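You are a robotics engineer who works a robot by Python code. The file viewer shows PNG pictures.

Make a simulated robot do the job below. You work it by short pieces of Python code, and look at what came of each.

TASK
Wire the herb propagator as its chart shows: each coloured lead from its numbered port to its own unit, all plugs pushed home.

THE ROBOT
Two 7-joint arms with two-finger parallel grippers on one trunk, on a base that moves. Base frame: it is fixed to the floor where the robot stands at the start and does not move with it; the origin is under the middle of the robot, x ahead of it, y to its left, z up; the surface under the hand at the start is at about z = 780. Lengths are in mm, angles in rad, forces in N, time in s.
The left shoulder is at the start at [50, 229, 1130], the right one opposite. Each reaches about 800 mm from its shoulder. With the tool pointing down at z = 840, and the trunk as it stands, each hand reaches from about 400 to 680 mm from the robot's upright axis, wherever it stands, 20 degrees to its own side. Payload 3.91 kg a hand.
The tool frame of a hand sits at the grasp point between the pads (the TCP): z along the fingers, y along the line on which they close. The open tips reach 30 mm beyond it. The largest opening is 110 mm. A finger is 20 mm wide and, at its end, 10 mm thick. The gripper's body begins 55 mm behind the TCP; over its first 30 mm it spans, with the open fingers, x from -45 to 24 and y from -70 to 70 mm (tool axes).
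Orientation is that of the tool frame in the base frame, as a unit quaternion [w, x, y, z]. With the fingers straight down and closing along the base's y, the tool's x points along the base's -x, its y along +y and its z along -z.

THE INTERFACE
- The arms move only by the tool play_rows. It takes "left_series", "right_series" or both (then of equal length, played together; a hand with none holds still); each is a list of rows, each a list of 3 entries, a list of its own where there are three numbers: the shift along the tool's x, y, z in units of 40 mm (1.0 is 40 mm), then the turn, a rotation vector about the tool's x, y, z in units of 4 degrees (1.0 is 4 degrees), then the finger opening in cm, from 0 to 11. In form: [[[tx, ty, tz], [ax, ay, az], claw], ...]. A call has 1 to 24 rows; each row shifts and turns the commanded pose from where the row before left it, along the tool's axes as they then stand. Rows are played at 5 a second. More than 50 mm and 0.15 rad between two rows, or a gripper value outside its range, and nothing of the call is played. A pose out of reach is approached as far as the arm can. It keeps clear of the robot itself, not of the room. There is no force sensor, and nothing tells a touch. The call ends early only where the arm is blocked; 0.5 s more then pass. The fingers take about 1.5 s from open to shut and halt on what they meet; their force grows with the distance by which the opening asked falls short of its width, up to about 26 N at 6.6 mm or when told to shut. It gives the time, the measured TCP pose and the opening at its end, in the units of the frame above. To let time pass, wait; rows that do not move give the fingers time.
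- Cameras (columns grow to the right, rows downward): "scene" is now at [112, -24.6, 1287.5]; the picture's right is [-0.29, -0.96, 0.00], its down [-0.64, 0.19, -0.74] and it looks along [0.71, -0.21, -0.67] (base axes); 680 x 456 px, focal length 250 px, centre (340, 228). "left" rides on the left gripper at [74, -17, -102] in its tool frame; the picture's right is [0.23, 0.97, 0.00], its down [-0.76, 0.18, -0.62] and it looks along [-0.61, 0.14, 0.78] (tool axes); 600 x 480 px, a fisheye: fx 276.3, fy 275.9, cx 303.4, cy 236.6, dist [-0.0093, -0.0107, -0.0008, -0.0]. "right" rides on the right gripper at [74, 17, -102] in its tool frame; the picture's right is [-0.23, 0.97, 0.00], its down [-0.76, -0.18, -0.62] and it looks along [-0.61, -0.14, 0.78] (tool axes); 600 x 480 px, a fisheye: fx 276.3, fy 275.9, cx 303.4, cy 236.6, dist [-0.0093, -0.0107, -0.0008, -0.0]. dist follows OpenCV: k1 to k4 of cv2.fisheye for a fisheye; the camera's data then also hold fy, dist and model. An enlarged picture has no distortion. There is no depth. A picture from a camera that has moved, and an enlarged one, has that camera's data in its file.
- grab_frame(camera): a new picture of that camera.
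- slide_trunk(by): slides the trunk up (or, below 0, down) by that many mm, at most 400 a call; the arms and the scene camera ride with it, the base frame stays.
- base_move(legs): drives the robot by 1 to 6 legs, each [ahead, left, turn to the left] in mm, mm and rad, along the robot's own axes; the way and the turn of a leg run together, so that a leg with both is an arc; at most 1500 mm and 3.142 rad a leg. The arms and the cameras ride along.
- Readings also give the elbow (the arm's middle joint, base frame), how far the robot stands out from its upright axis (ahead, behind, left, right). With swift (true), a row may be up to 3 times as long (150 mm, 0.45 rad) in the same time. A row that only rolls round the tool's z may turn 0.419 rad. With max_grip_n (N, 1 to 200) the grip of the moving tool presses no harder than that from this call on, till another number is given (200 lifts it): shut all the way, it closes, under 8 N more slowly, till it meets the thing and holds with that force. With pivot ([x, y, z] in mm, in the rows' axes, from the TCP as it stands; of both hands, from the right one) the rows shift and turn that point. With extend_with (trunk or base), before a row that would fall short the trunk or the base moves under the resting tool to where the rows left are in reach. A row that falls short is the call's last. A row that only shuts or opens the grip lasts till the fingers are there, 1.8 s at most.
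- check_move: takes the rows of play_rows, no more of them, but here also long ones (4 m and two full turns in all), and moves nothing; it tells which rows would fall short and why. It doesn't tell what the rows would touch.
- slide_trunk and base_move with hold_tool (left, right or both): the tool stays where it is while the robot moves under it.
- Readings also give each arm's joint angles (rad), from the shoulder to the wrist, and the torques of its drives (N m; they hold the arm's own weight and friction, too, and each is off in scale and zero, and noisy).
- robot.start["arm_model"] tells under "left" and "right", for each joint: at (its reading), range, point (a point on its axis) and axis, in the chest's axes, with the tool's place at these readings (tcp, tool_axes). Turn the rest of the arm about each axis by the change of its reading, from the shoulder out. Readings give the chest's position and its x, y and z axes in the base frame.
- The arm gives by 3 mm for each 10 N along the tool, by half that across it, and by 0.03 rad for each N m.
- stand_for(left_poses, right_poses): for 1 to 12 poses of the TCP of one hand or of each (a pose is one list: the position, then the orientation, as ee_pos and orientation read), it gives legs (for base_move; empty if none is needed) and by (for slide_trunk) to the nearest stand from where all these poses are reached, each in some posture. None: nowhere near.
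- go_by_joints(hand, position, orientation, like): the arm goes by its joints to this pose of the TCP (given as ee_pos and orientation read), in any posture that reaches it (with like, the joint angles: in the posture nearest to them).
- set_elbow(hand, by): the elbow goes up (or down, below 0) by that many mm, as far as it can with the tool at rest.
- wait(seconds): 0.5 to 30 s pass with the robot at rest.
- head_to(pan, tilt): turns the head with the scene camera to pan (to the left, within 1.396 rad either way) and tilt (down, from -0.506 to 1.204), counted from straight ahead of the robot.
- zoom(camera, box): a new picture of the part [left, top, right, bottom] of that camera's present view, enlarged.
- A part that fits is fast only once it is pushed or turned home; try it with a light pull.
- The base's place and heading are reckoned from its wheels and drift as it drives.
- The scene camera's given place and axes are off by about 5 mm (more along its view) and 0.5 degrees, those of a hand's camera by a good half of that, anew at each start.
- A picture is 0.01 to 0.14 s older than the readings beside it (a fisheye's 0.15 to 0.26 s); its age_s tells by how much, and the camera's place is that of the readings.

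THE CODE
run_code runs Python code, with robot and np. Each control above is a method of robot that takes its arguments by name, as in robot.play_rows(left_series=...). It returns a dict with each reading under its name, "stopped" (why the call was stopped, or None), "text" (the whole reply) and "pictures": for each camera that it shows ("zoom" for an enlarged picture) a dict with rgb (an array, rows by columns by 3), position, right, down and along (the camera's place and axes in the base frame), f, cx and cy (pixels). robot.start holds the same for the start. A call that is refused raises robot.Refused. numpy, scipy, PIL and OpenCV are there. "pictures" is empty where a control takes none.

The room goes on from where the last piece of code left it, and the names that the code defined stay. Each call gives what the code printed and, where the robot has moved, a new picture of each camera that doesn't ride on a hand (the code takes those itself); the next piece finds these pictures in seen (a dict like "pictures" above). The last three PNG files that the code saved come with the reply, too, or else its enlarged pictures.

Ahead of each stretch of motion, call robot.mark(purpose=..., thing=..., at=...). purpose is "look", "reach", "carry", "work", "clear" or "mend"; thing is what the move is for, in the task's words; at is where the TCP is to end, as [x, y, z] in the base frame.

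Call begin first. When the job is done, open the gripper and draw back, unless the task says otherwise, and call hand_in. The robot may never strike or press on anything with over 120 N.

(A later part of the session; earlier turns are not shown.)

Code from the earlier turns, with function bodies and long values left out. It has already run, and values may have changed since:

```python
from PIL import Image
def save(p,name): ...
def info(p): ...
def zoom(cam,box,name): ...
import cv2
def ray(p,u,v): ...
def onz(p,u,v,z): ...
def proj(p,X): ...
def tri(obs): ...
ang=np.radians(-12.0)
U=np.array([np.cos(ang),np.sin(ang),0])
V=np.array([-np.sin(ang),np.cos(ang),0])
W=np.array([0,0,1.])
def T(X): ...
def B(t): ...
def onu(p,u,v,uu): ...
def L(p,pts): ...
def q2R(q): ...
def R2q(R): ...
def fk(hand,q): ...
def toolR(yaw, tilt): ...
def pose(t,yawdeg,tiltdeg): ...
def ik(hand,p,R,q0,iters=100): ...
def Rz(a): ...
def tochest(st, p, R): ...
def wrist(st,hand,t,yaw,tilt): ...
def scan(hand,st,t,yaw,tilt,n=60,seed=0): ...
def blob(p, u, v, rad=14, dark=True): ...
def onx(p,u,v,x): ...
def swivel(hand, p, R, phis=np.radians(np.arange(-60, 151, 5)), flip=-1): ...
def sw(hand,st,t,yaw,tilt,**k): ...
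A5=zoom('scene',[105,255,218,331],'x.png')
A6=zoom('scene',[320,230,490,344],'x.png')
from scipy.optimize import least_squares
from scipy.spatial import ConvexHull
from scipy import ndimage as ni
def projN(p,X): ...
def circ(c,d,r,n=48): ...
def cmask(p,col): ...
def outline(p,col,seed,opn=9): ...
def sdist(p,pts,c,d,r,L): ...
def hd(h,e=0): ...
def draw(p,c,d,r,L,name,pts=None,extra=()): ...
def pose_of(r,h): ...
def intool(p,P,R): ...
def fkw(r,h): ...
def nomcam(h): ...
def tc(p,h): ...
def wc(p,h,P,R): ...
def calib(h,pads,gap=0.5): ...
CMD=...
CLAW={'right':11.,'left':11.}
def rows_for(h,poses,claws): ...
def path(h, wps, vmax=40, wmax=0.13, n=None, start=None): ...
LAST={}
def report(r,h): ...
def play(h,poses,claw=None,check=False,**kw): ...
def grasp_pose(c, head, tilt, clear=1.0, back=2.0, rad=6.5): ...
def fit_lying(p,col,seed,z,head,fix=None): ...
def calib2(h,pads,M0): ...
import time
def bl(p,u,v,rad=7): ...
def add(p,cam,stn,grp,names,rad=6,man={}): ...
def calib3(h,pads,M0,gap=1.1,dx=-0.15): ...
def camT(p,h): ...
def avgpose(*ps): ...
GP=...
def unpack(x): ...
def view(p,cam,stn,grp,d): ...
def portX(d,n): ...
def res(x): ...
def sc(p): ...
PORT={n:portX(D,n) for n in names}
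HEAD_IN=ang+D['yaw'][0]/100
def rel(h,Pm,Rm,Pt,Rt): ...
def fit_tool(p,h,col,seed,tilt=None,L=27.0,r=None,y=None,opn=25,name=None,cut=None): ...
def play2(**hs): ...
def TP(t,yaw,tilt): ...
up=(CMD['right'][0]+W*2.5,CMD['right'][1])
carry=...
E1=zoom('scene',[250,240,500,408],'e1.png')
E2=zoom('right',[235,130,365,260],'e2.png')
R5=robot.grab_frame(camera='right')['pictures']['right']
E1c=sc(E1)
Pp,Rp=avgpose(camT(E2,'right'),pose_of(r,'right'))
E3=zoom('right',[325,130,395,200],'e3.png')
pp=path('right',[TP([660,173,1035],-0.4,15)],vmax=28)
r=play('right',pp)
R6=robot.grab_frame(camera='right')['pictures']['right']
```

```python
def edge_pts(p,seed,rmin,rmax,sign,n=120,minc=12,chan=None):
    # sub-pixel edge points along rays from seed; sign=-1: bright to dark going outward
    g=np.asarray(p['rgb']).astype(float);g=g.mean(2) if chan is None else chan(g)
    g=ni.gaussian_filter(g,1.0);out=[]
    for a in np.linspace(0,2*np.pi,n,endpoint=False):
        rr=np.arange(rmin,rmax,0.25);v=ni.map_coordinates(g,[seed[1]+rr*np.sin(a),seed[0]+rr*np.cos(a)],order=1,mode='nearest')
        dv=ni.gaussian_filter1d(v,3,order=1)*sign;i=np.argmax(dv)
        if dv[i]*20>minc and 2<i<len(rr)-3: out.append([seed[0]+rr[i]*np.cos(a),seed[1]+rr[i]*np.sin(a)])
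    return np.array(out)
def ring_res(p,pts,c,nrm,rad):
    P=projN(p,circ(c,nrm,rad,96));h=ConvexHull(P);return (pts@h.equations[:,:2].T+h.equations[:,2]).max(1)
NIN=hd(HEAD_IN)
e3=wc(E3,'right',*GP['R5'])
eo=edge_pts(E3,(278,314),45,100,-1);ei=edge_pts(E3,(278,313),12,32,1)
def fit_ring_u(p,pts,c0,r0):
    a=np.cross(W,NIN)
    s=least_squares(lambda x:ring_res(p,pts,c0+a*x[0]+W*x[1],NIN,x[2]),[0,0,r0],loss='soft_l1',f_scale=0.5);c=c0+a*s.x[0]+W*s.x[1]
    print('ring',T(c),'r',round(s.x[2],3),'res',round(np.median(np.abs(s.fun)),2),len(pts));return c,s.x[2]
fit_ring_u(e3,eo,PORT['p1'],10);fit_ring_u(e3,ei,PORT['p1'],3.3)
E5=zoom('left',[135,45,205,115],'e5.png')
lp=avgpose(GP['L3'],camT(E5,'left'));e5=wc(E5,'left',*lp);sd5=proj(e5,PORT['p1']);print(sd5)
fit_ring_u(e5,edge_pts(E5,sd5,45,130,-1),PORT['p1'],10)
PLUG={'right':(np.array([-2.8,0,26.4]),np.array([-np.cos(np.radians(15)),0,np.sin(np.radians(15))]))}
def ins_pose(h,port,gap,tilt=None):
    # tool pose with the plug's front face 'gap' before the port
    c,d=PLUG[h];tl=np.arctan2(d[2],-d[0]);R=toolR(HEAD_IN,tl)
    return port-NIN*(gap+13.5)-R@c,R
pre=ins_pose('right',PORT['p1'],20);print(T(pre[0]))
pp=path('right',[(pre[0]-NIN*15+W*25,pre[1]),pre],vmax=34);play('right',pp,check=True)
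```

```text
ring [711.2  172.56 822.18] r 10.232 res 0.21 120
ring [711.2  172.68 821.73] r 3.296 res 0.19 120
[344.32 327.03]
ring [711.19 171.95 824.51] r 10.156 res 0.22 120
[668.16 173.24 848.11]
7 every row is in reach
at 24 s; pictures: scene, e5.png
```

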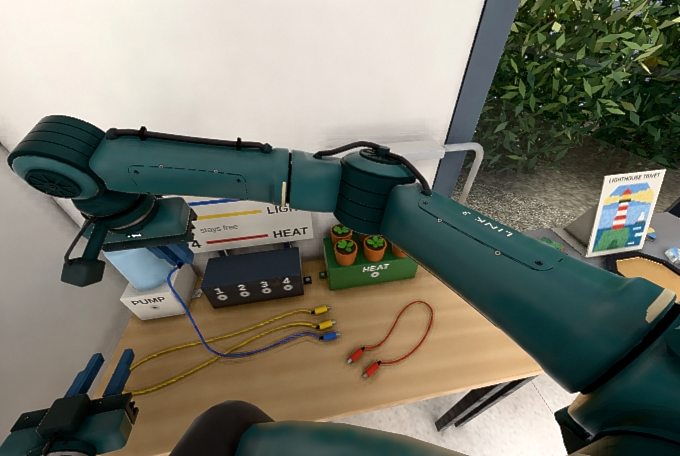

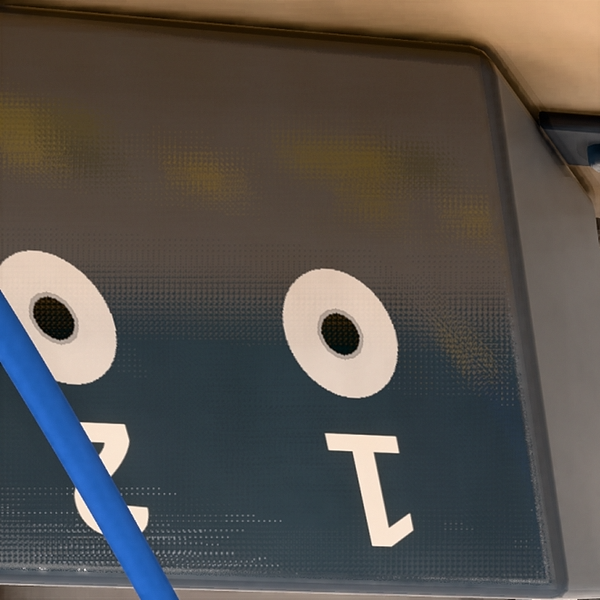

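```python
pre=ins_pose('right',PORT['p1']+V*-0.4,20)
pp=path('right',[(pre[0]-NIN*12+W*25,pre[1]),pre],vmax=28)
r=play('right',pp)
F1=zoom('right',[250,150,360,260],'f1.png')
F2=zoom('left',[130,40,220,130],'f2.png')
F3=zoom('scene',[170,255,283,331],'f3.png')
```

```text
right t 26.2 stopped None TCP(T) [668.87 172.43 847.7 ] err [ 0.7  -0.4  -0.41] rot [ 0.2  -0.28  0.06] open 11.6 elbow [ 552.76 -120.61 1068.1 ] q [1.19, -0.246, -1.578, 1.045, 0.941, -1.431, 1.466] tq [11.42, -2.79, 6.01, 1.88, -0.13, 0.06, -0.06] chest z 1181.5
at 26 s; pictures: scene, f1.png, f2.png, f3.png
```

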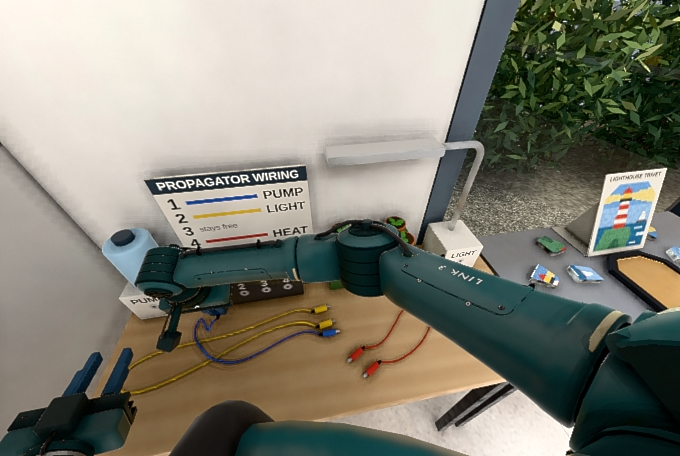

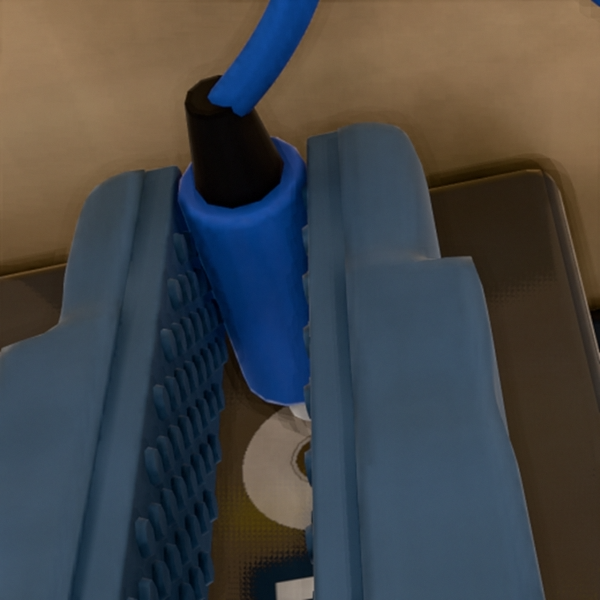

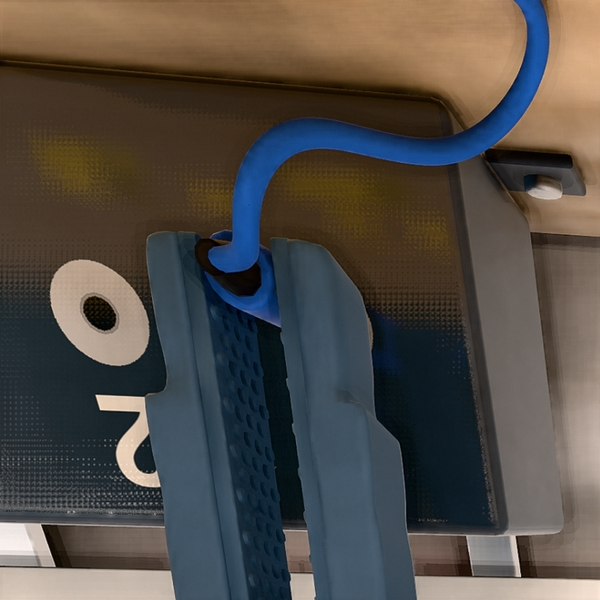

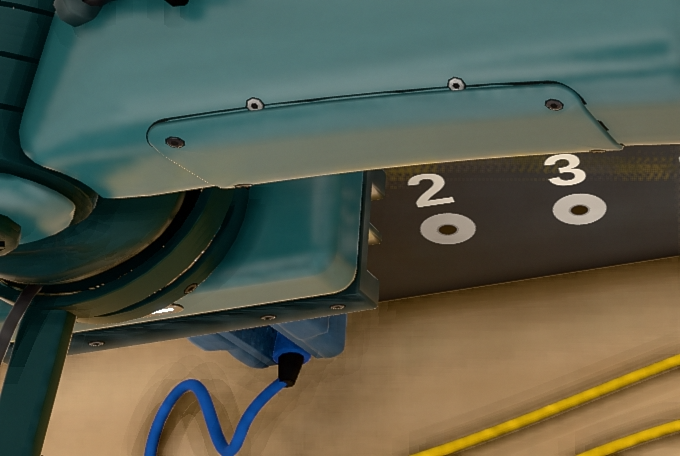

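```python
def overlay(p,circles,name,pts=(),scale=1):
    im=np.asarray(p['rgb']).astype(np.uint8).copy()
    for cc,d,rr,col in circles:
        cv2.polylines(im,[(projN(p,circ(cc,d,rr))*16).astype(np.int32)],True,col,1,cv2.LINE_AA,4)
    for X in pts:
        u,v=proj(p,X);cv2.drawMarker(im,(int(round(u)),int(round(v))),(255,255,0),cv2.MARKER_CROSS,9,1)
    Image.fromarray(im).save(name)
def plugcirc(c,d,rb=6.35):
    G=(0,255,0);return [(c+d*13.5,d,rb,G),(c-d*13.5,d,rb,G),(c+d*21,d,2.7,G),(c-d*23.5,d,2.7,G)]
def portcirc(n): return [(PORT[n],NIN,10.15,(255,0,255)),(PORT[n],NIN,3.3,(255,0,255))]
Pm,Rm=avgpose(camT(F1,'right'),pose_of(r,'right'),CMD['right']);GP['R7']=(Pm,Rm)
c,d=PLUG['right'];cw,dw=Pm+Rm@c,Rm@d
print(T(cw),T(dw))
pads=[Pm+Rm@np.array([sx*9.85,sy*6.9,30]) for sx in (-1,1) for sy in (-1,1)]
overlay(wc(F1,'right',Pm,Rm),plugcirc(cw,dw)+portcirc('p1'),'o1.png',pads)
lp=avgpose(GP['L3'],camT(E5,'left'),camT(F2,'left'))
overlay(wc(F2,'left',*lp),plugcirc(cw,dw)+portcirc('p1')+portcirc('p2'),'o2.png',pads)
overlay(sc(F3),plugcirc(cw,dw)+portcirc('p1')+portcirc('p2')+portcirc('p3'),'o3.png',pads)
```

```text
[678.07 172.98 823.23] [ 1.   -0.01  0.  ]
at 26 s; pictures: o1.png, o2.png, o3.png
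```

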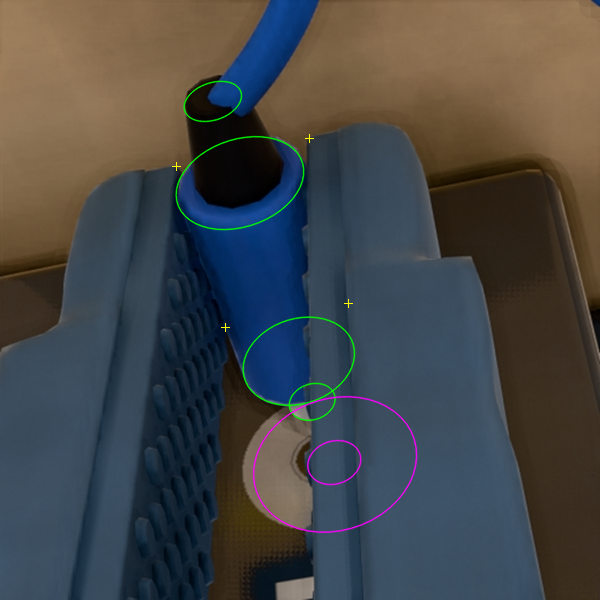

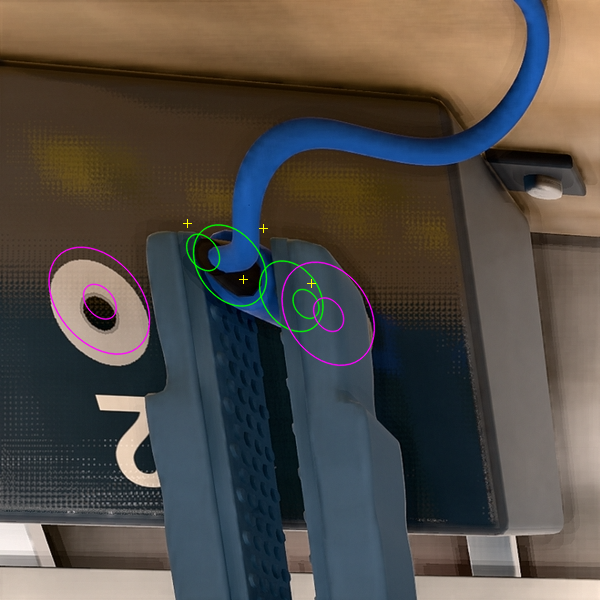

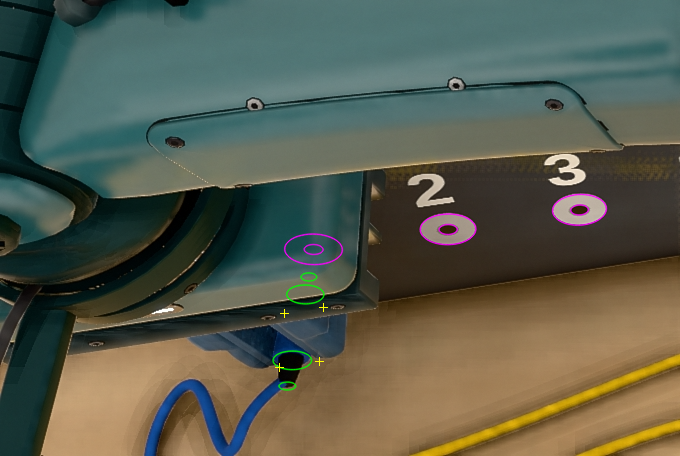

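```python
LAT=np.cross(W,NIN)
robot.mark(purpose='work',thing='blue plug into port 1',at=ins_pose('right',PORT['p1'],0)[0].tolist())
def nudge(h,du,dv,dz,n=3,claw=None,**kw):
    P,R=CMD[h];t=P+NIN*du+LAT*dv+W*dz
    return play(h,[(P+(t-P)*(i+1)/n,R) for i in range(n)],claw,**kw)
r=nudge('right',9.5,-1.4,0.9,n=2)
G1=zoom('right',[250,150,360,260],'g1.png')
G2=zoom('left',[130,40,220,130],'g2.png')
Pm,Rm=avgpose(camT(G1,'right'),pose_of(r,'right'),CMD['right']);GP['R8']=(Pm,Rm)
c,d=PLUG['right'];cw,dw=Pm+Rm@c,Rm@d
print(T(cw),T(dw))
def padpts(Pm,Rm,w=6.9): return [Pm+Rm@np.array([sx*9.85,sy*w,30]) for sx in (-1,1) for sy in (-1,1)]
def axiscirc(cw,dw,gap): return [(cw+dw*(13.5+gap),dw,10.15,(255,0,255)),(cw+dw*(13.5+gap),dw,3.3,(255,0,255))]
overlay(wc(G1,'right',Pm,Rm),plugcirc(cw,dw)+axiscirc(cw,dw,(PORT['p1']-cw)@NIN-13.5),'o1.png',padpts(Pm,Rm))
overlay(wc(G2,'left',*lp),plugcirc(cw,dw)+portcirc('p1')+portcirc('p2'),'o2.png',padpts(Pm,Rm))
```

```text
right t 26.9 stopped None TCP(T) [675.99 172.11 849.5 ] err [-1.66  0.74  0.49] rot [ 0.08 -0.27  0.08] open 11.6 elbow [ 556.73 -116.7  1073.9 ] q [1.196, -0.251, -1.569, 1.011, 0.946, -1.422, 1.436] tq [12.4, -1.74, 6.22, 1.29, -0.39, 0.2, -0.05] chest z 1181.5
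[686.1  172.07 824.32] [ 1.   -0.01  0.  ]
at 27 s; pictures: scene, g2.png, o1.png, o2.png
```

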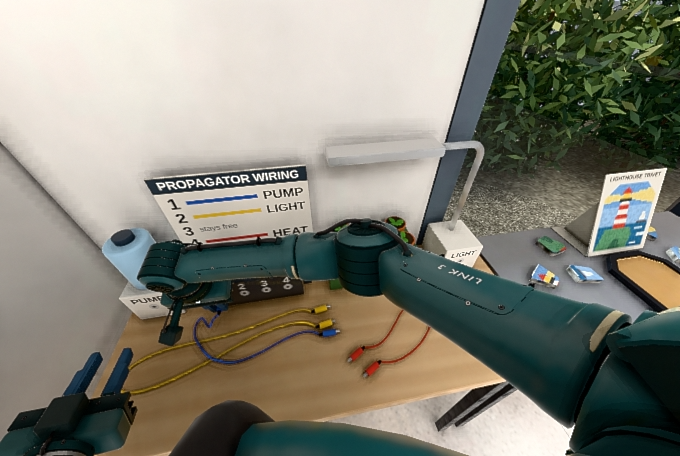

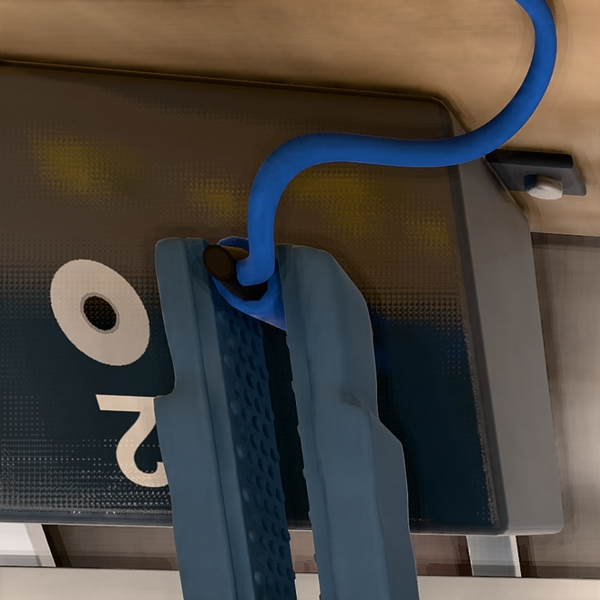

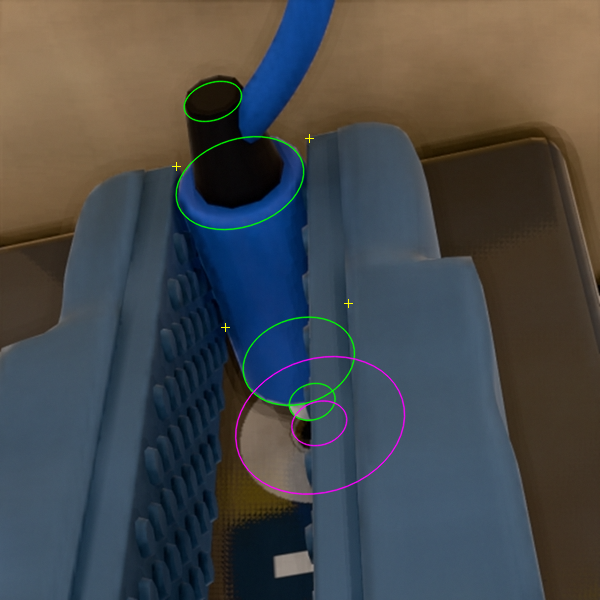

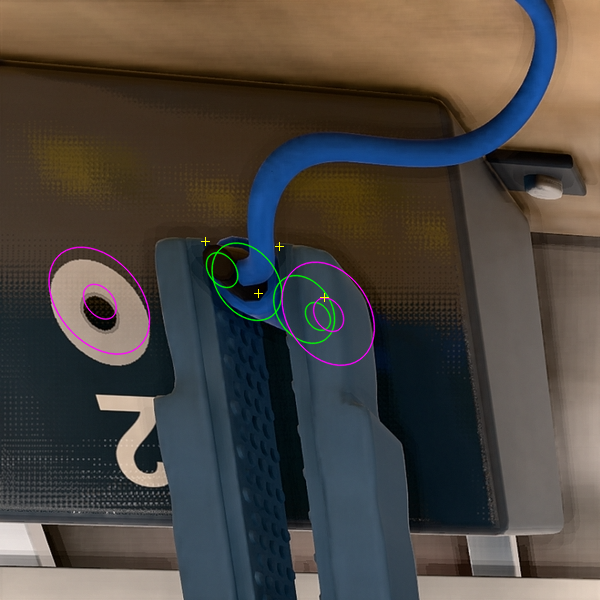

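```python
time.sleep(0.6)
G1=zoom('right',[250,150,360,260],'g1.png')
G2=zoom('left',[130,40,220,130],'g2.png')
print(T(camT(G1,'right')[0]),T(CMD['right'][0]),G1['age_s'])
Pm,Rm=avgpose(camT(G1,'right'),CMD['right']);GP['R8']=(Pm,Rm)
c,d=PLUG['right'];cw,dw=Pm+Rm@c,Rm@d
print(T(cw),T(dw))
overlay(wc(G1,'right',Pm,Rm),plugcirc(cw,dw)+axiscirc(cw,dw,(PORT['p1']-cw)@NIN-13.5),'o1.png',padpts(Pm,Rm))
overlay(wc(G2,'left',*lp),plugcirc(cw,dw)+portcirc('p1')+portcirc('p2'),'o2.png',padpts(Pm,Rm))
```

```text
[675.81 173.03 848.69] [677.65 171.37 849.01] 0.235
[686.32 172.1  824.1 ] [ 1.   -0.01  0.  ]
at 27 s; pictures: g2.png, o1.png, o2.png
```

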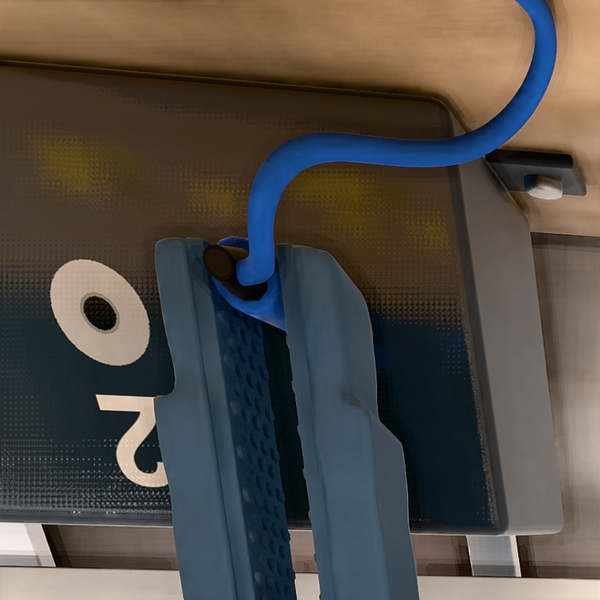

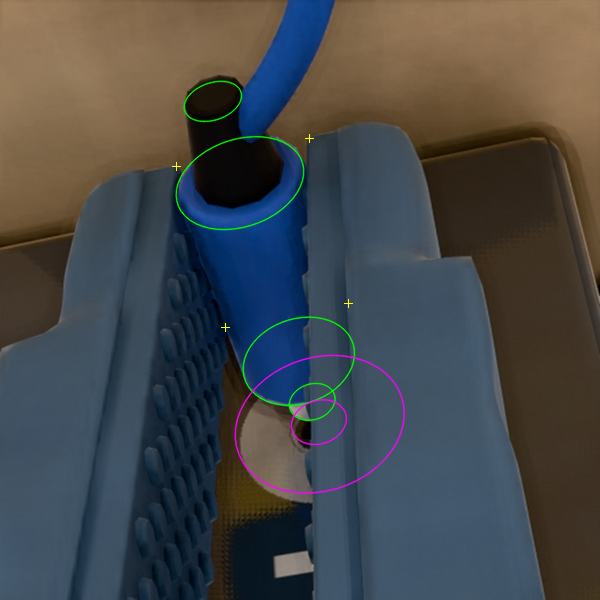

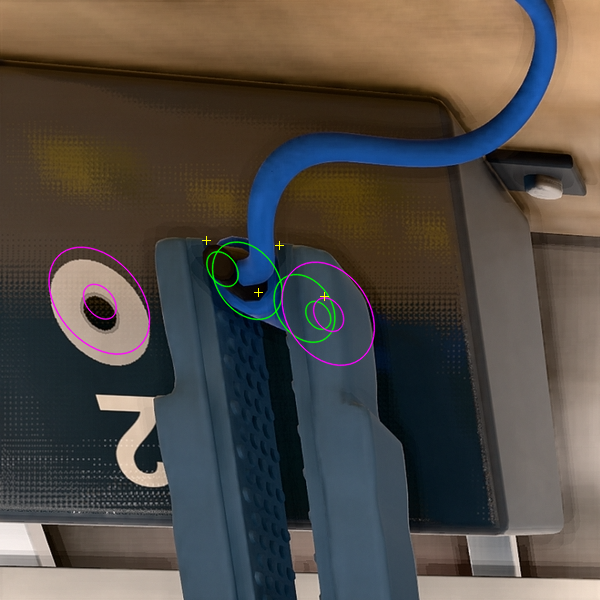

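```python
r=robot.wait(seconds=0.5);report(r,'right')
G1=zoom('right',[250,150,360,260],'g1.png')
G2=zoom('left',[130,40,220,130],'g2.png')
print(T(camT(G1,'right')[0]),T(CMD['right'][0]),G1['age_s'])
Pm,Rm=avgpose(camT(G1,'right'),pose_of(r,'right'),CMD['right']);GP['R8']=(Pm,Rm)
c,d=PLUG['right'];cw,dw=Pm+Rm@c,Rm@d
print(T(cw),T(dw))
overlay(wc(G1,'right',Pm,Rm),plugcirc(cw,dw)+axiscirc(cw,dw,(PORT['p1']-cw)@NIN-13.5),'o1.png',padpts(Pm,Rm))
overlay(wc(G2,'left',*lp),plugcirc(cw,dw)+portcirc('p1')+portcirc('p2'),'o2.png',padpts(Pm,Rm))
```

```text
right t 27.4 stopped None TCP(T) [676.09 172.13 849.5 ] err [-1.57  0.76  0.49] rot [ 0.08 -0.27  0.08] open 11.6 elbow [ 556.73 -116.7  1073.9 ] q [1.196, -0.251, -1.569, 1.012, 0.946, -1.422, 1.436] tq [12.33, -1.23, 6.44, 1.32, -0.46, 0.14, -0.05] chest z 1181.5
[675.99 173.01 848.75] [677.65 171.37 849.01] 0.246
[686.19 172.08 824.34] [ 1.   -0.01  0.  ]
at 27 s; pictures: scene, g2.png, o1.png, o2.png
```

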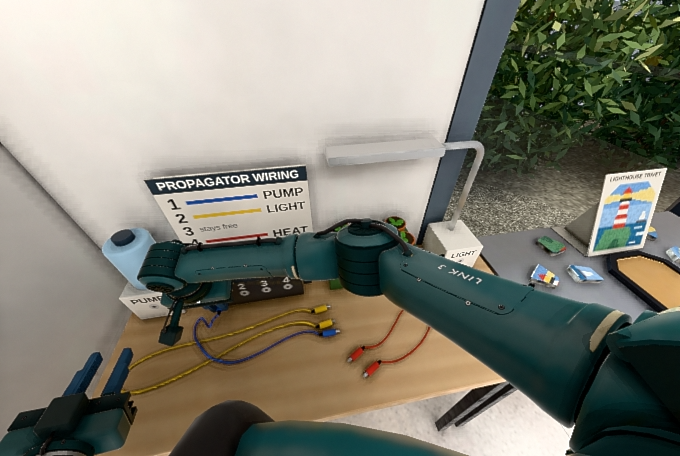

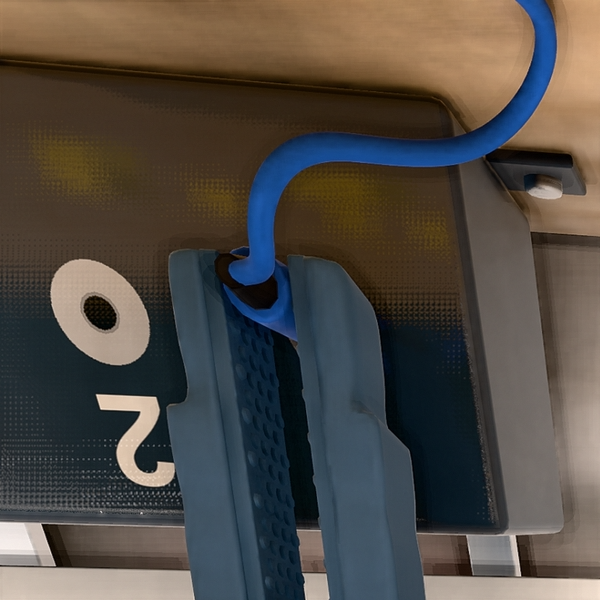

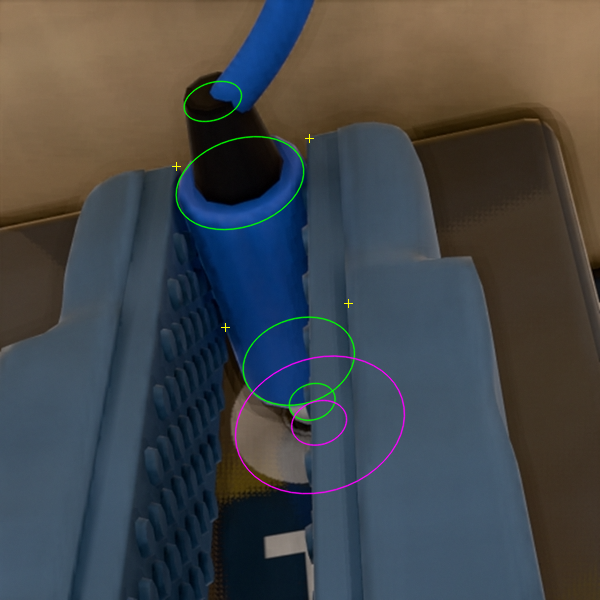

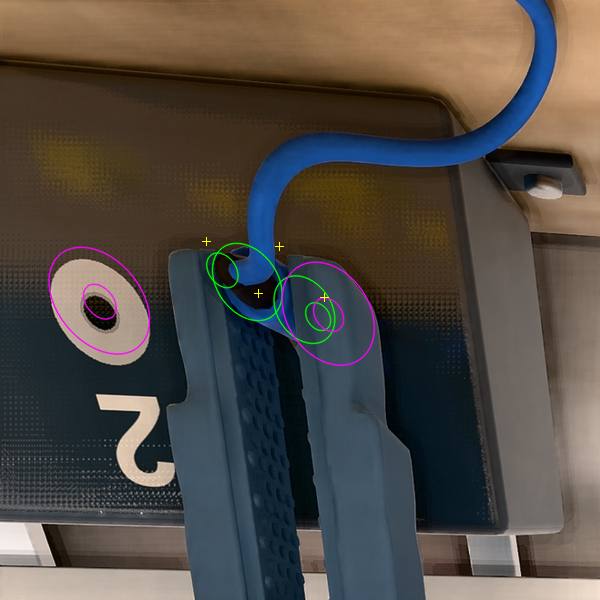

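```python
def fit_half_ring(p,h,seed,cd,rmin=45,rmax=105,amask=None):
    pass
def look_ins(h,port,box,name='o1.png',gap=None):
    G=zoom(h,box,'g.png');r=LAST['r']
    Pm,Rm=avgpose(camT(G,h),pose_of(r,h));c,d=PLUG[h];cw,dw=Pm+Rm@c,Rm@d
    g=(PORT[port]-cw)@NIN-13.5;print('plug',T(cw),'gap by readings',round(g,1))
    overlay(wc(G,h,Pm,Rm),plugcirc(cw,dw)+axiscirc(cw,dw,g if gap is None else gap),name,padpts(Pm,Rm));return G
def nudge(h,du,dv,dz,n=3,claw=None,hold=2,**kw):
    P,R=CMD[h];t=P+NIN*du+LAT*dv+W*dz
    return play(h,[(P+(t-P)*(i+1)/n,R) for i in range(n)]+[(t,R)]*hold,claw,**kw)
r=nudge('right',4.0,-0.3,0.6,n=2)
G1=look_ins('right','p1',[250,150,360,260])
G2=zoom('left',[130,40,220,130],'g2.png')
```

```text
right t 28.3 stopped None TCP(T) [678.57 172.96 849.4 ] err [-3.08  1.93 -0.21] rot [-0.1   0.44 -0.14] open 11.6 elbow [ 555.91 -117.18 1072.2 ] q [1.197, -0.248, -1.562, 1.004, 0.956, -1.417, 1.417] tq [13.77, -0.08, 6.39, 0.23, -1.19, -0.21, -0.06] chest z 1181.5
plug [687.45 173.81 824.86] gap by readings 10.3
at 28 s; pictures: scene, g.png, o1.png, g2.png
```

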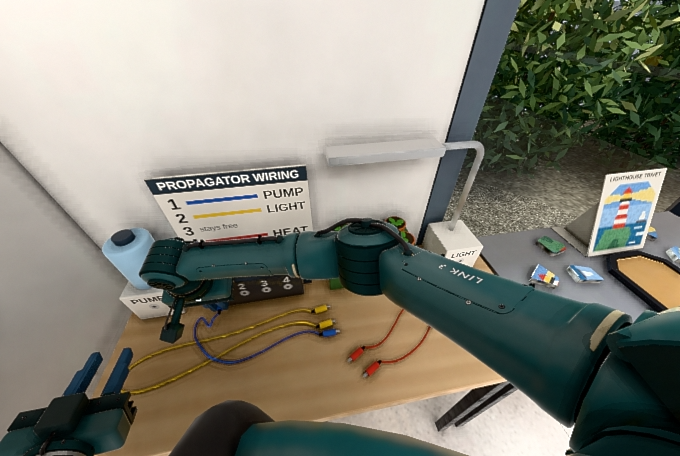

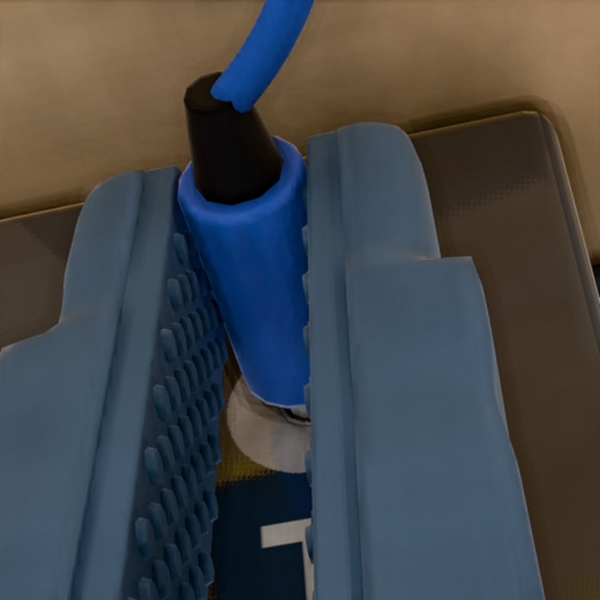

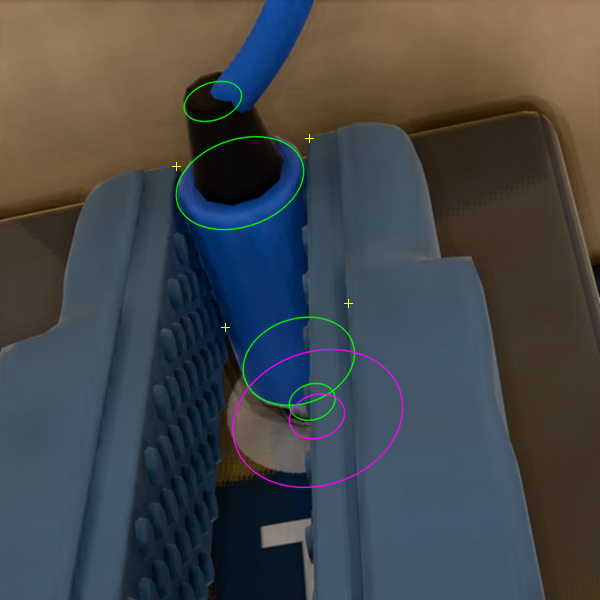

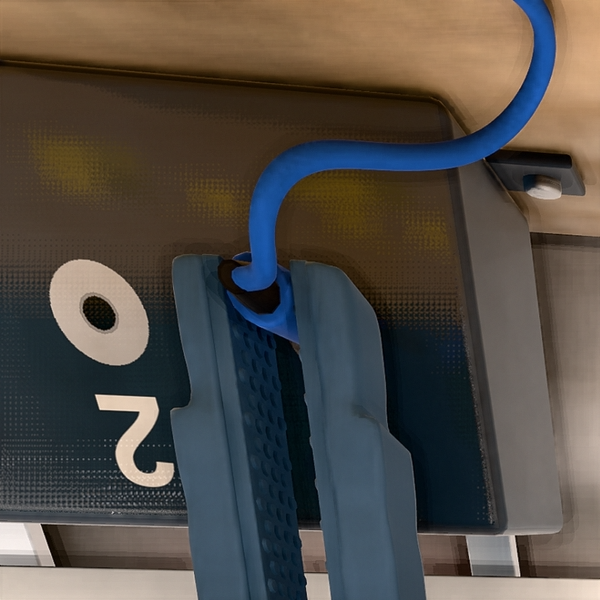

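```python
def force(r,h,base):
    p,R,pts,axs=fk(h,r[h+'_joint angles']);C=np.array(r['chest axes']).T;X=p+R@np.array([-20,0,31.])
    J=np.cross(axs,X-pts)@C.T/1000;dt=np.array(r[h+'_joint torques'])-base;w=1/np.array([1,1,1,.7,.12,.12,.1])
    F=np.linalg.lstsq(J*w[:,None],dt*w,rcond=None)[0];print('push force (in,left,up)',np.array([F@NIN,F@LAT,F[2]]),'res',dt-J@F);return F
BASE=np.array([11.9,-2.0,6.2,1.6,-0.13,0.06,-0.06])
force(r,'right',BASE)
def ringfit_tool(G,h,seed=None,rr=(50,100),keep=None):
    # half ring seen between the fingers -> gap and offsets from the plug's axis, taking the height offset as 0
    t=tc(G,h);c,d=PLUG[h];sg=1 if h=='right' else -1
    g=np.asarray(G['rgb']).astype(float)
    if seed is None: seed=proj(t,c+d*21)
    pts=edge_pts(G,seed,rr[0],rr[1],-1,n=240,minc=6)
    a=np.degrees(np.arctan2(pts[:,1]-seed[1],-(pts[:,0]-seed[0])*sg));pts=pts[(a>(keep or (-5,75))[0])&(a<(keep or (-5,75))[1])]
    s=least_squares(lambda x:ring_res(t,pts,c+d*(13.5+x[0])+np.array([0,x[1],0]),d,10.15),[8,0],loss='cauchy',f_scale=0.7)
    print('ring: gap %.2f lateral %.2f res %.2f n %d'%(s.x[0],s.x[1],np.median(np.abs(s.fun)),len(pts)));return s.x
ringfit_tool(F1,'right',seed=(324,463));ringfit_tool(G1,'right',seed=(313,403))
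r=nudge('right',4.5,-0.8,0,n=2)
force(r,'right',BASE)
G3=look_ins('right','p1',[250,150,360,260]);ringfit_tool(G3,'right',seed=(310,392))
G4=zoom('left',[130,40,220,130],'g2.png')
```

```text
push force (in,left,up) [ 4.12 -1.85  1.89] res [-0.37 -0.44 -0.02  0.01 -0.02 -0.02 -0.04]
ring: gap 18.77 lateral -0.94 res 0.17 n 53
ring: gap 7.45 lateral 0.02 res 0.14 n 53
right t 29.2 stopped None TCP(T) [680.71 172.5  850.8 ] err [-5.43  2.29  1.19] rot [-0.21  0.69 -0.25] open 11.6 elbow [ 556.43 -117.68 1071.3 ] q [1.197, -0.253, -1.557, 0.986, 0.962, -1.414, 1.401] tq [15.11, 1.7, 6.15, -0.5, -1.93, 0.22, -0.02] chest z 1179.9
push force (in,left,up) [ 8.4  -0.63  0.79] res [-0.09  0.09 -0.29  0.28 -0.01  0.    0.03]
plug [689.67 172.11 824.95] gap by readings 8.0
ring: gap 5.26 lateral 0.07 res 0.24 n 54
at 29 s; pictures: scene, g.png, o1.png, g2.png
```

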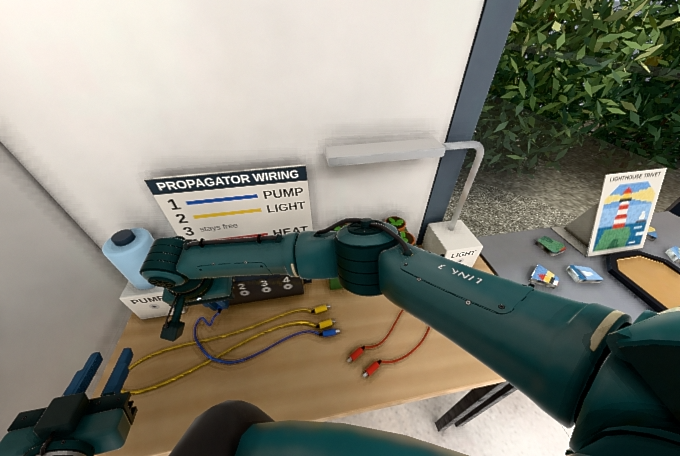

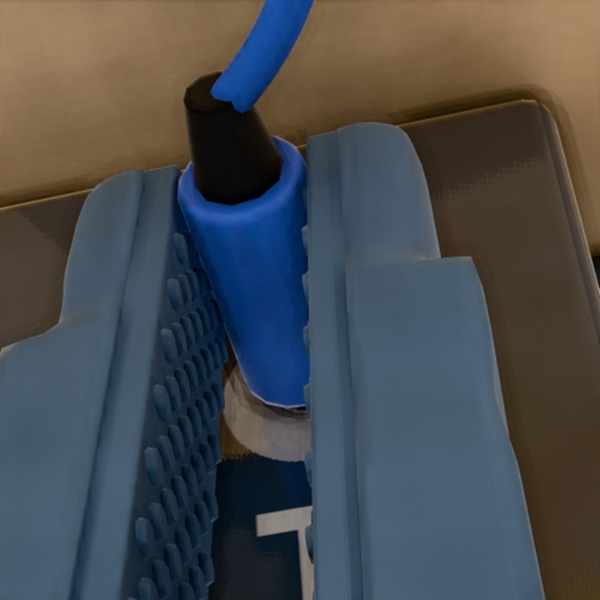

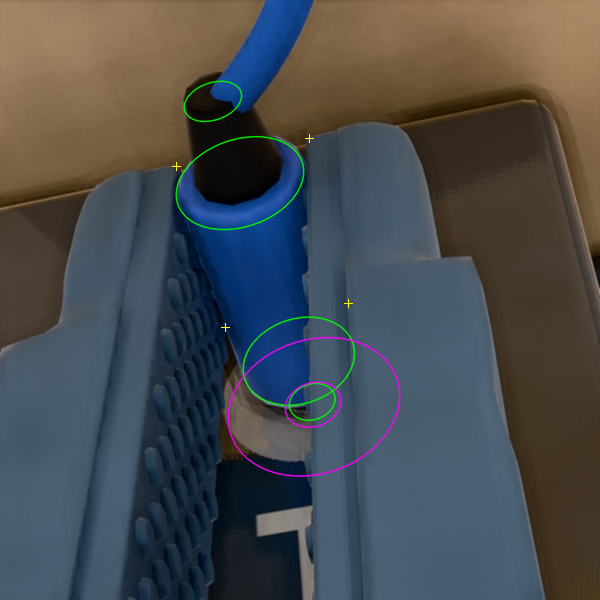

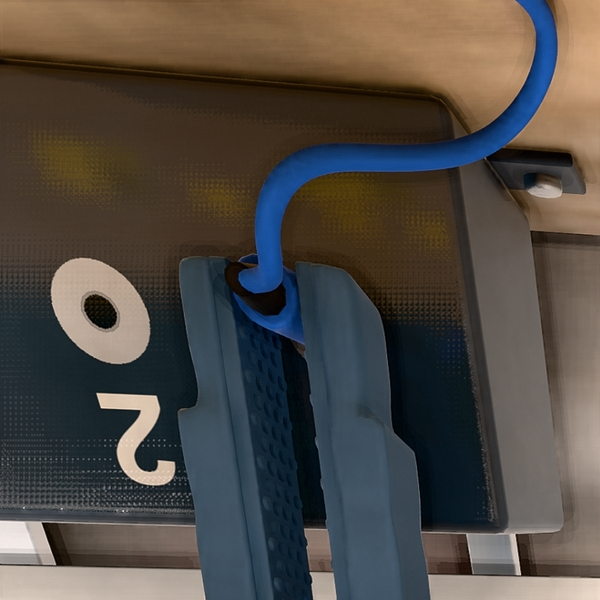

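```python
r=nudge('right',9,-1.0,0,n=3)
force(r,'right',BASE)
G3=look_ins('right','p1',[250,150,360,260],gap=0);ringfit_tool(G3,'right',seed=(302,365))
G4=zoom('left',[130,40,220,130],'g2.png')
```

```text
right t 30.3 stopped None TCP(T) [685.68 172.22 850.4 ] err [-9.46  3.09  0.79] rot [-0.17  1.14 -0.37] open 11.6 elbow [ 554.33 -113.12 1077.6 ] q [1.199, -0.262, -1.548, 0.951, 0.972, -1.408, 1.374] tq [17.22, 3.19, 6.69, -1.7, -3.11, 0.85, -0.16] chest z 1179.8
push force (in,left,up) [14.41  1.    0.97] res [-0.26 -0.   -0.12  0.28 -0.02 -0.01 -0.08]
plug [694.96 173.04 825.05] gap by readings 2.7
ring: gap 2.95 lateral 2.77 res 6.11 n 53
at 30 s; pictures: scene, g.png, o1.png, g2.png
```

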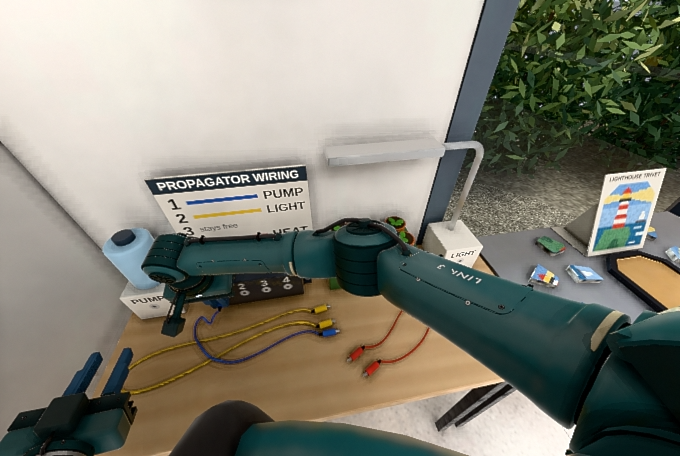

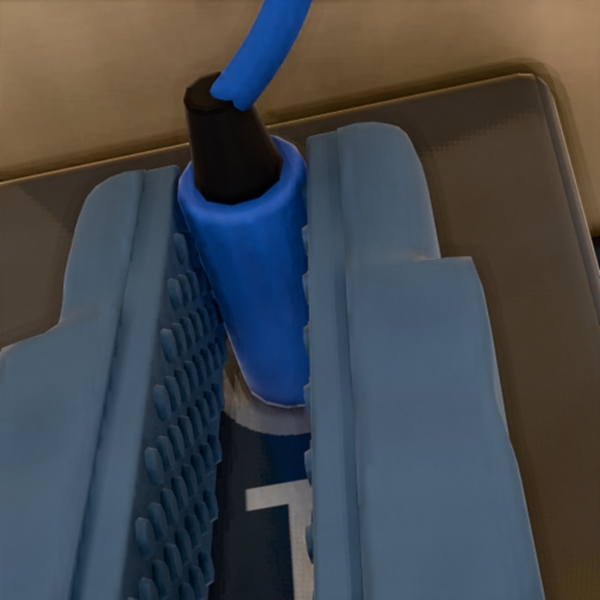

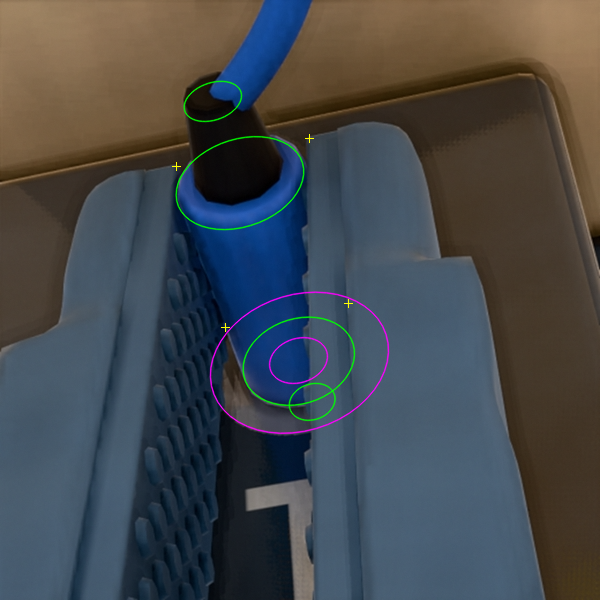

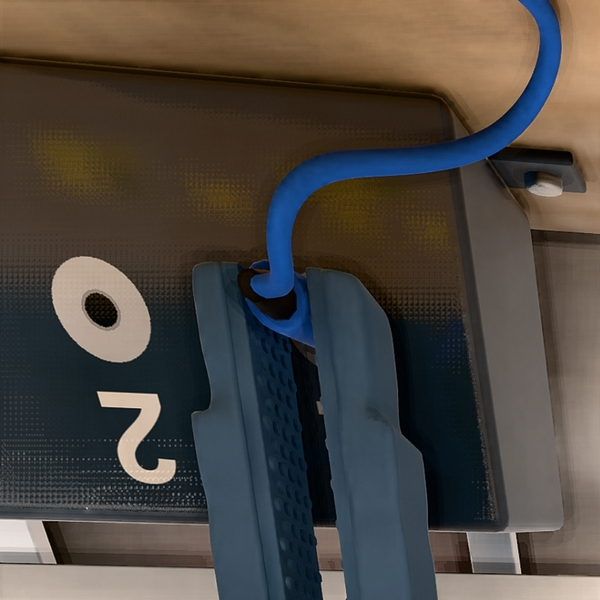

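```python
def ringgap(G,h,chan=None):
    # gap from the ring's far edge seen between the fingers, pin taken to be in the hole
    t=tc(G,h);c,d=PLUG[h];sg=1 if h=='right' else -1
    g=np.asarray(G['rgb']).astype(float);g=ni.gaussian_filter(g.mean(2) if chan is None else chan(g),1.0)
    e1=np.array([0,-sg*1.,0]);e2=np.array([-d[2],0,d[0]]);e2=e2*np.sign(-e2[2])
    A=np.radians(np.linspace(5,40,15));best=[]
    gs=np.arange(-2,22,0.05)
    for gp in gs:
        cc=c+d*(13.5+gp);dirs=np.sin(A)[:,None]*e1+np.cos(A)[:,None]*e2
        a=projN(t,cc+dirs*9.85);b=projN(t,cc+dirs*10.45)
        best.append((ni.map_coordinates(g,a[:,::-1].T,order=1)-ni.map_coordinates(g,b[:,::-1].T,order=1)).mean())
    best=np.array(best);i=np.argmax(best);print('ring gap %.2f contrast %.0f'%(gs[i],best[i]));return gs[i]
ringgap(G3,'right')
r=nudge('right',3,-0.3,0,n=1)
force(r,'right',BASE)
G3=look_ins('right','p1',[250,150,360,260],gap=0);ringgap(G3,'right')
```

```text
ring gap 0.35 contrast 51
right t 31.0 stopped None TCP(T) [685.87 172.27 850.6 ] err [-12.26   3.45   0.99] rot [-0.11  1.61 -0.28] open 11.6 elbow [ 557.66 -114.35 1072.8 ] q [1.199, -0.264, -1.545, 0.942, 0.977, -1.408, 1.365] tq [18.61, 4.57, 6.81, -2.32, -3.97, 1.37, -0.17] chest z 1179.8
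push force (in,left,up) [19.01  2.41  0.61] res [-0.39  0.2  -0.2   0.58 -0.03 -0.01 -0.06]
plug [694.19 172.76 825.54] gap by readings 3.5
ring gap 0.20 contrast 49
at 31 s; pictures: scene, g.png, o1.png
```

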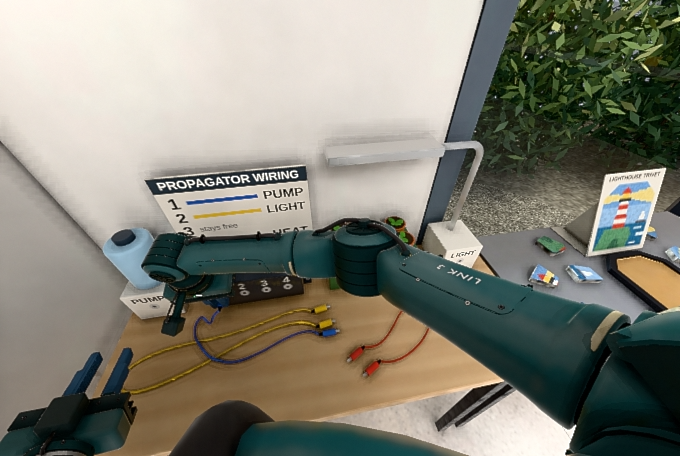

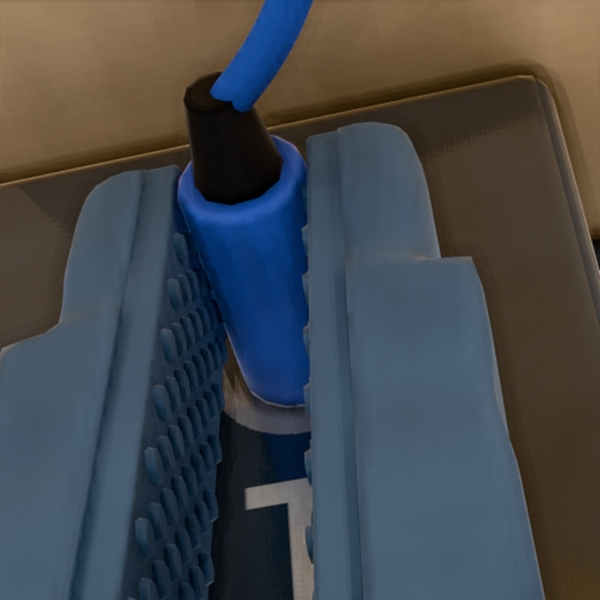

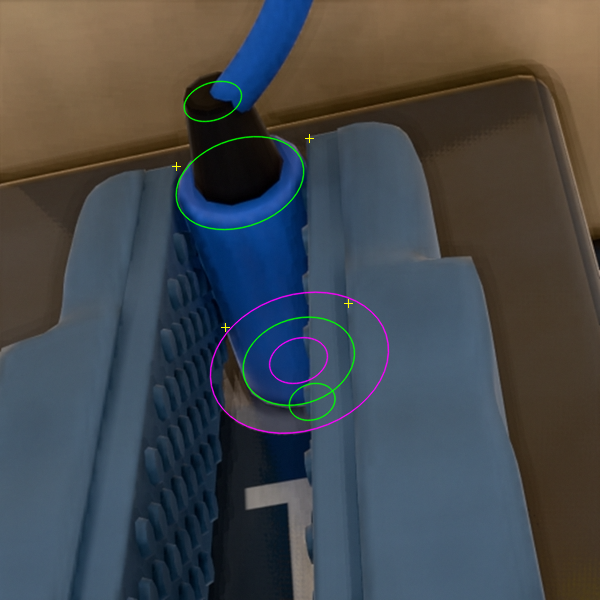

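```python
r=nudge('right',-16.5,2.3,0,n=3)
force(r,'right',BASE)
G3=look_ins('right','p1',[250,150,360,260],gap=0);ringgap(G3,'right')
```

```text
right t 32.1 stopped None TCP(T) [685.57 172.71 848.8 ] err [ 3.92  1.48 -0.81] rot [-0.16 -0.36  0.11] open 11.6 elbow [ 556.56 -115.41 1076.9 ] q [1.204, -0.253, -1.58, 0.986, 0.96, -1.398, 1.419] tq [10.54, -3.14, 5.73, 2.42, 0.7, -0.72, -0.03] chest z 1182.7
push force (in,left,up) [-5.1  -2.88  1.42] res [-0.08 -0.37 -0.2  -0.09 -0.01 -0.01 -0.03]
plug [695.11 172.56 823.89] gap by readings 2.6
ring gap 0.80 contrast 46
at 32 s; pictures: scene, g.png, o1.png
```

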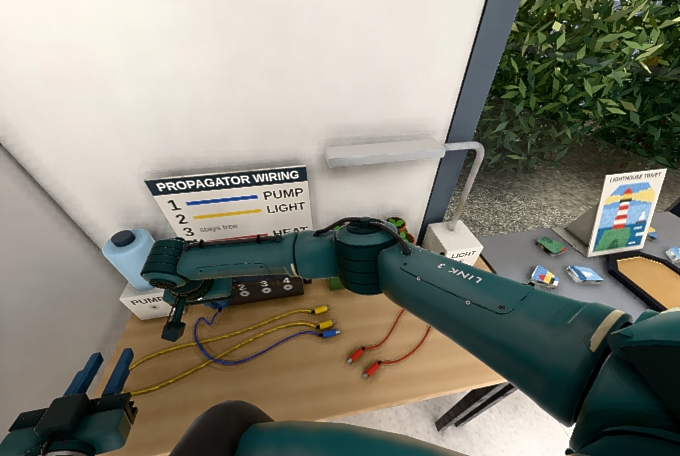

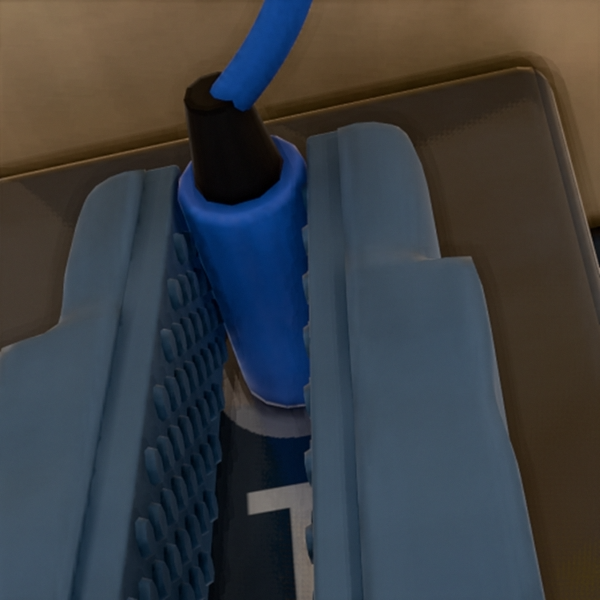

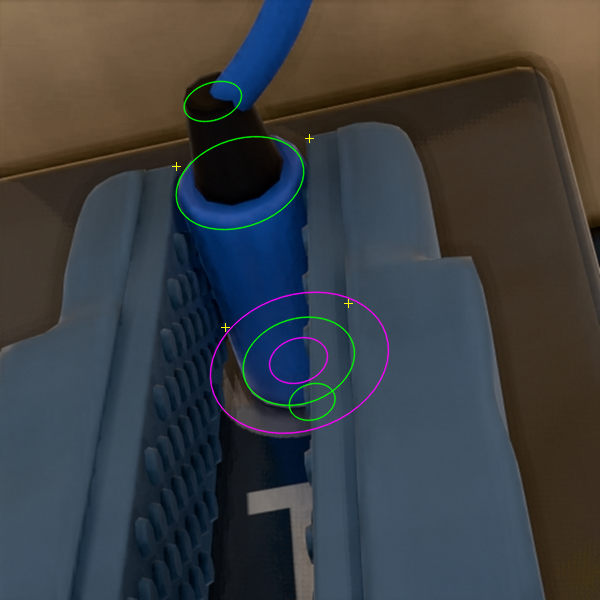

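```python
for n in PORT: PORT[n]=PORT[n]-NIN*1.8;PORT[n][2]=824.7
ZT=779.8;ZP=786.2
a6=sc(A6)
print('pot base front',T(onz(a6,217,124,870)))
for z in (905,910,915,920): print(z,'rim front',T(onz(a6,224,94,z)),'left',T(onz(a6,176,57,z)),'right',T(onz(a6,268,52,z)))
a5=sc(A5);print('bottle front',T(onz(a5,240,207,870)),T(onz(a5,300,193,870)))
H1=zoom('scene',[295,290,408,390],'h1.png');h1=sc(H1);print(H1['rgb'].shape)
```

```text
pot base front [ 711.92 -187.48  870.  ]
905 rim front [ 704.41 -186.19  905.  ] left [ 737.74 -166.85  905.  ] right [ 731.61 -221.27  905.  ]
910 rim front [ 700.15 -184.44  910.  ] left [ 733.09 -165.32  910.  ] right [ 727.03 -219.11  910.  ]
915 rim front [ 695.89 -182.69  915.  ] left [ 728.43 -163.8   915.  ] right [ 722.45 -216.94  915.  ]
920 rim front [ 691.64 -180.94  920.  ] left [ 723.78 -162.28  920.  ] right [ 717.87 -214.78  920.  ]
bottle front [726.62 320.68 870.  ] [729.07 301.56 870.  ]
(456, 680, 3)
at 32 s; pictures: h1.png
```

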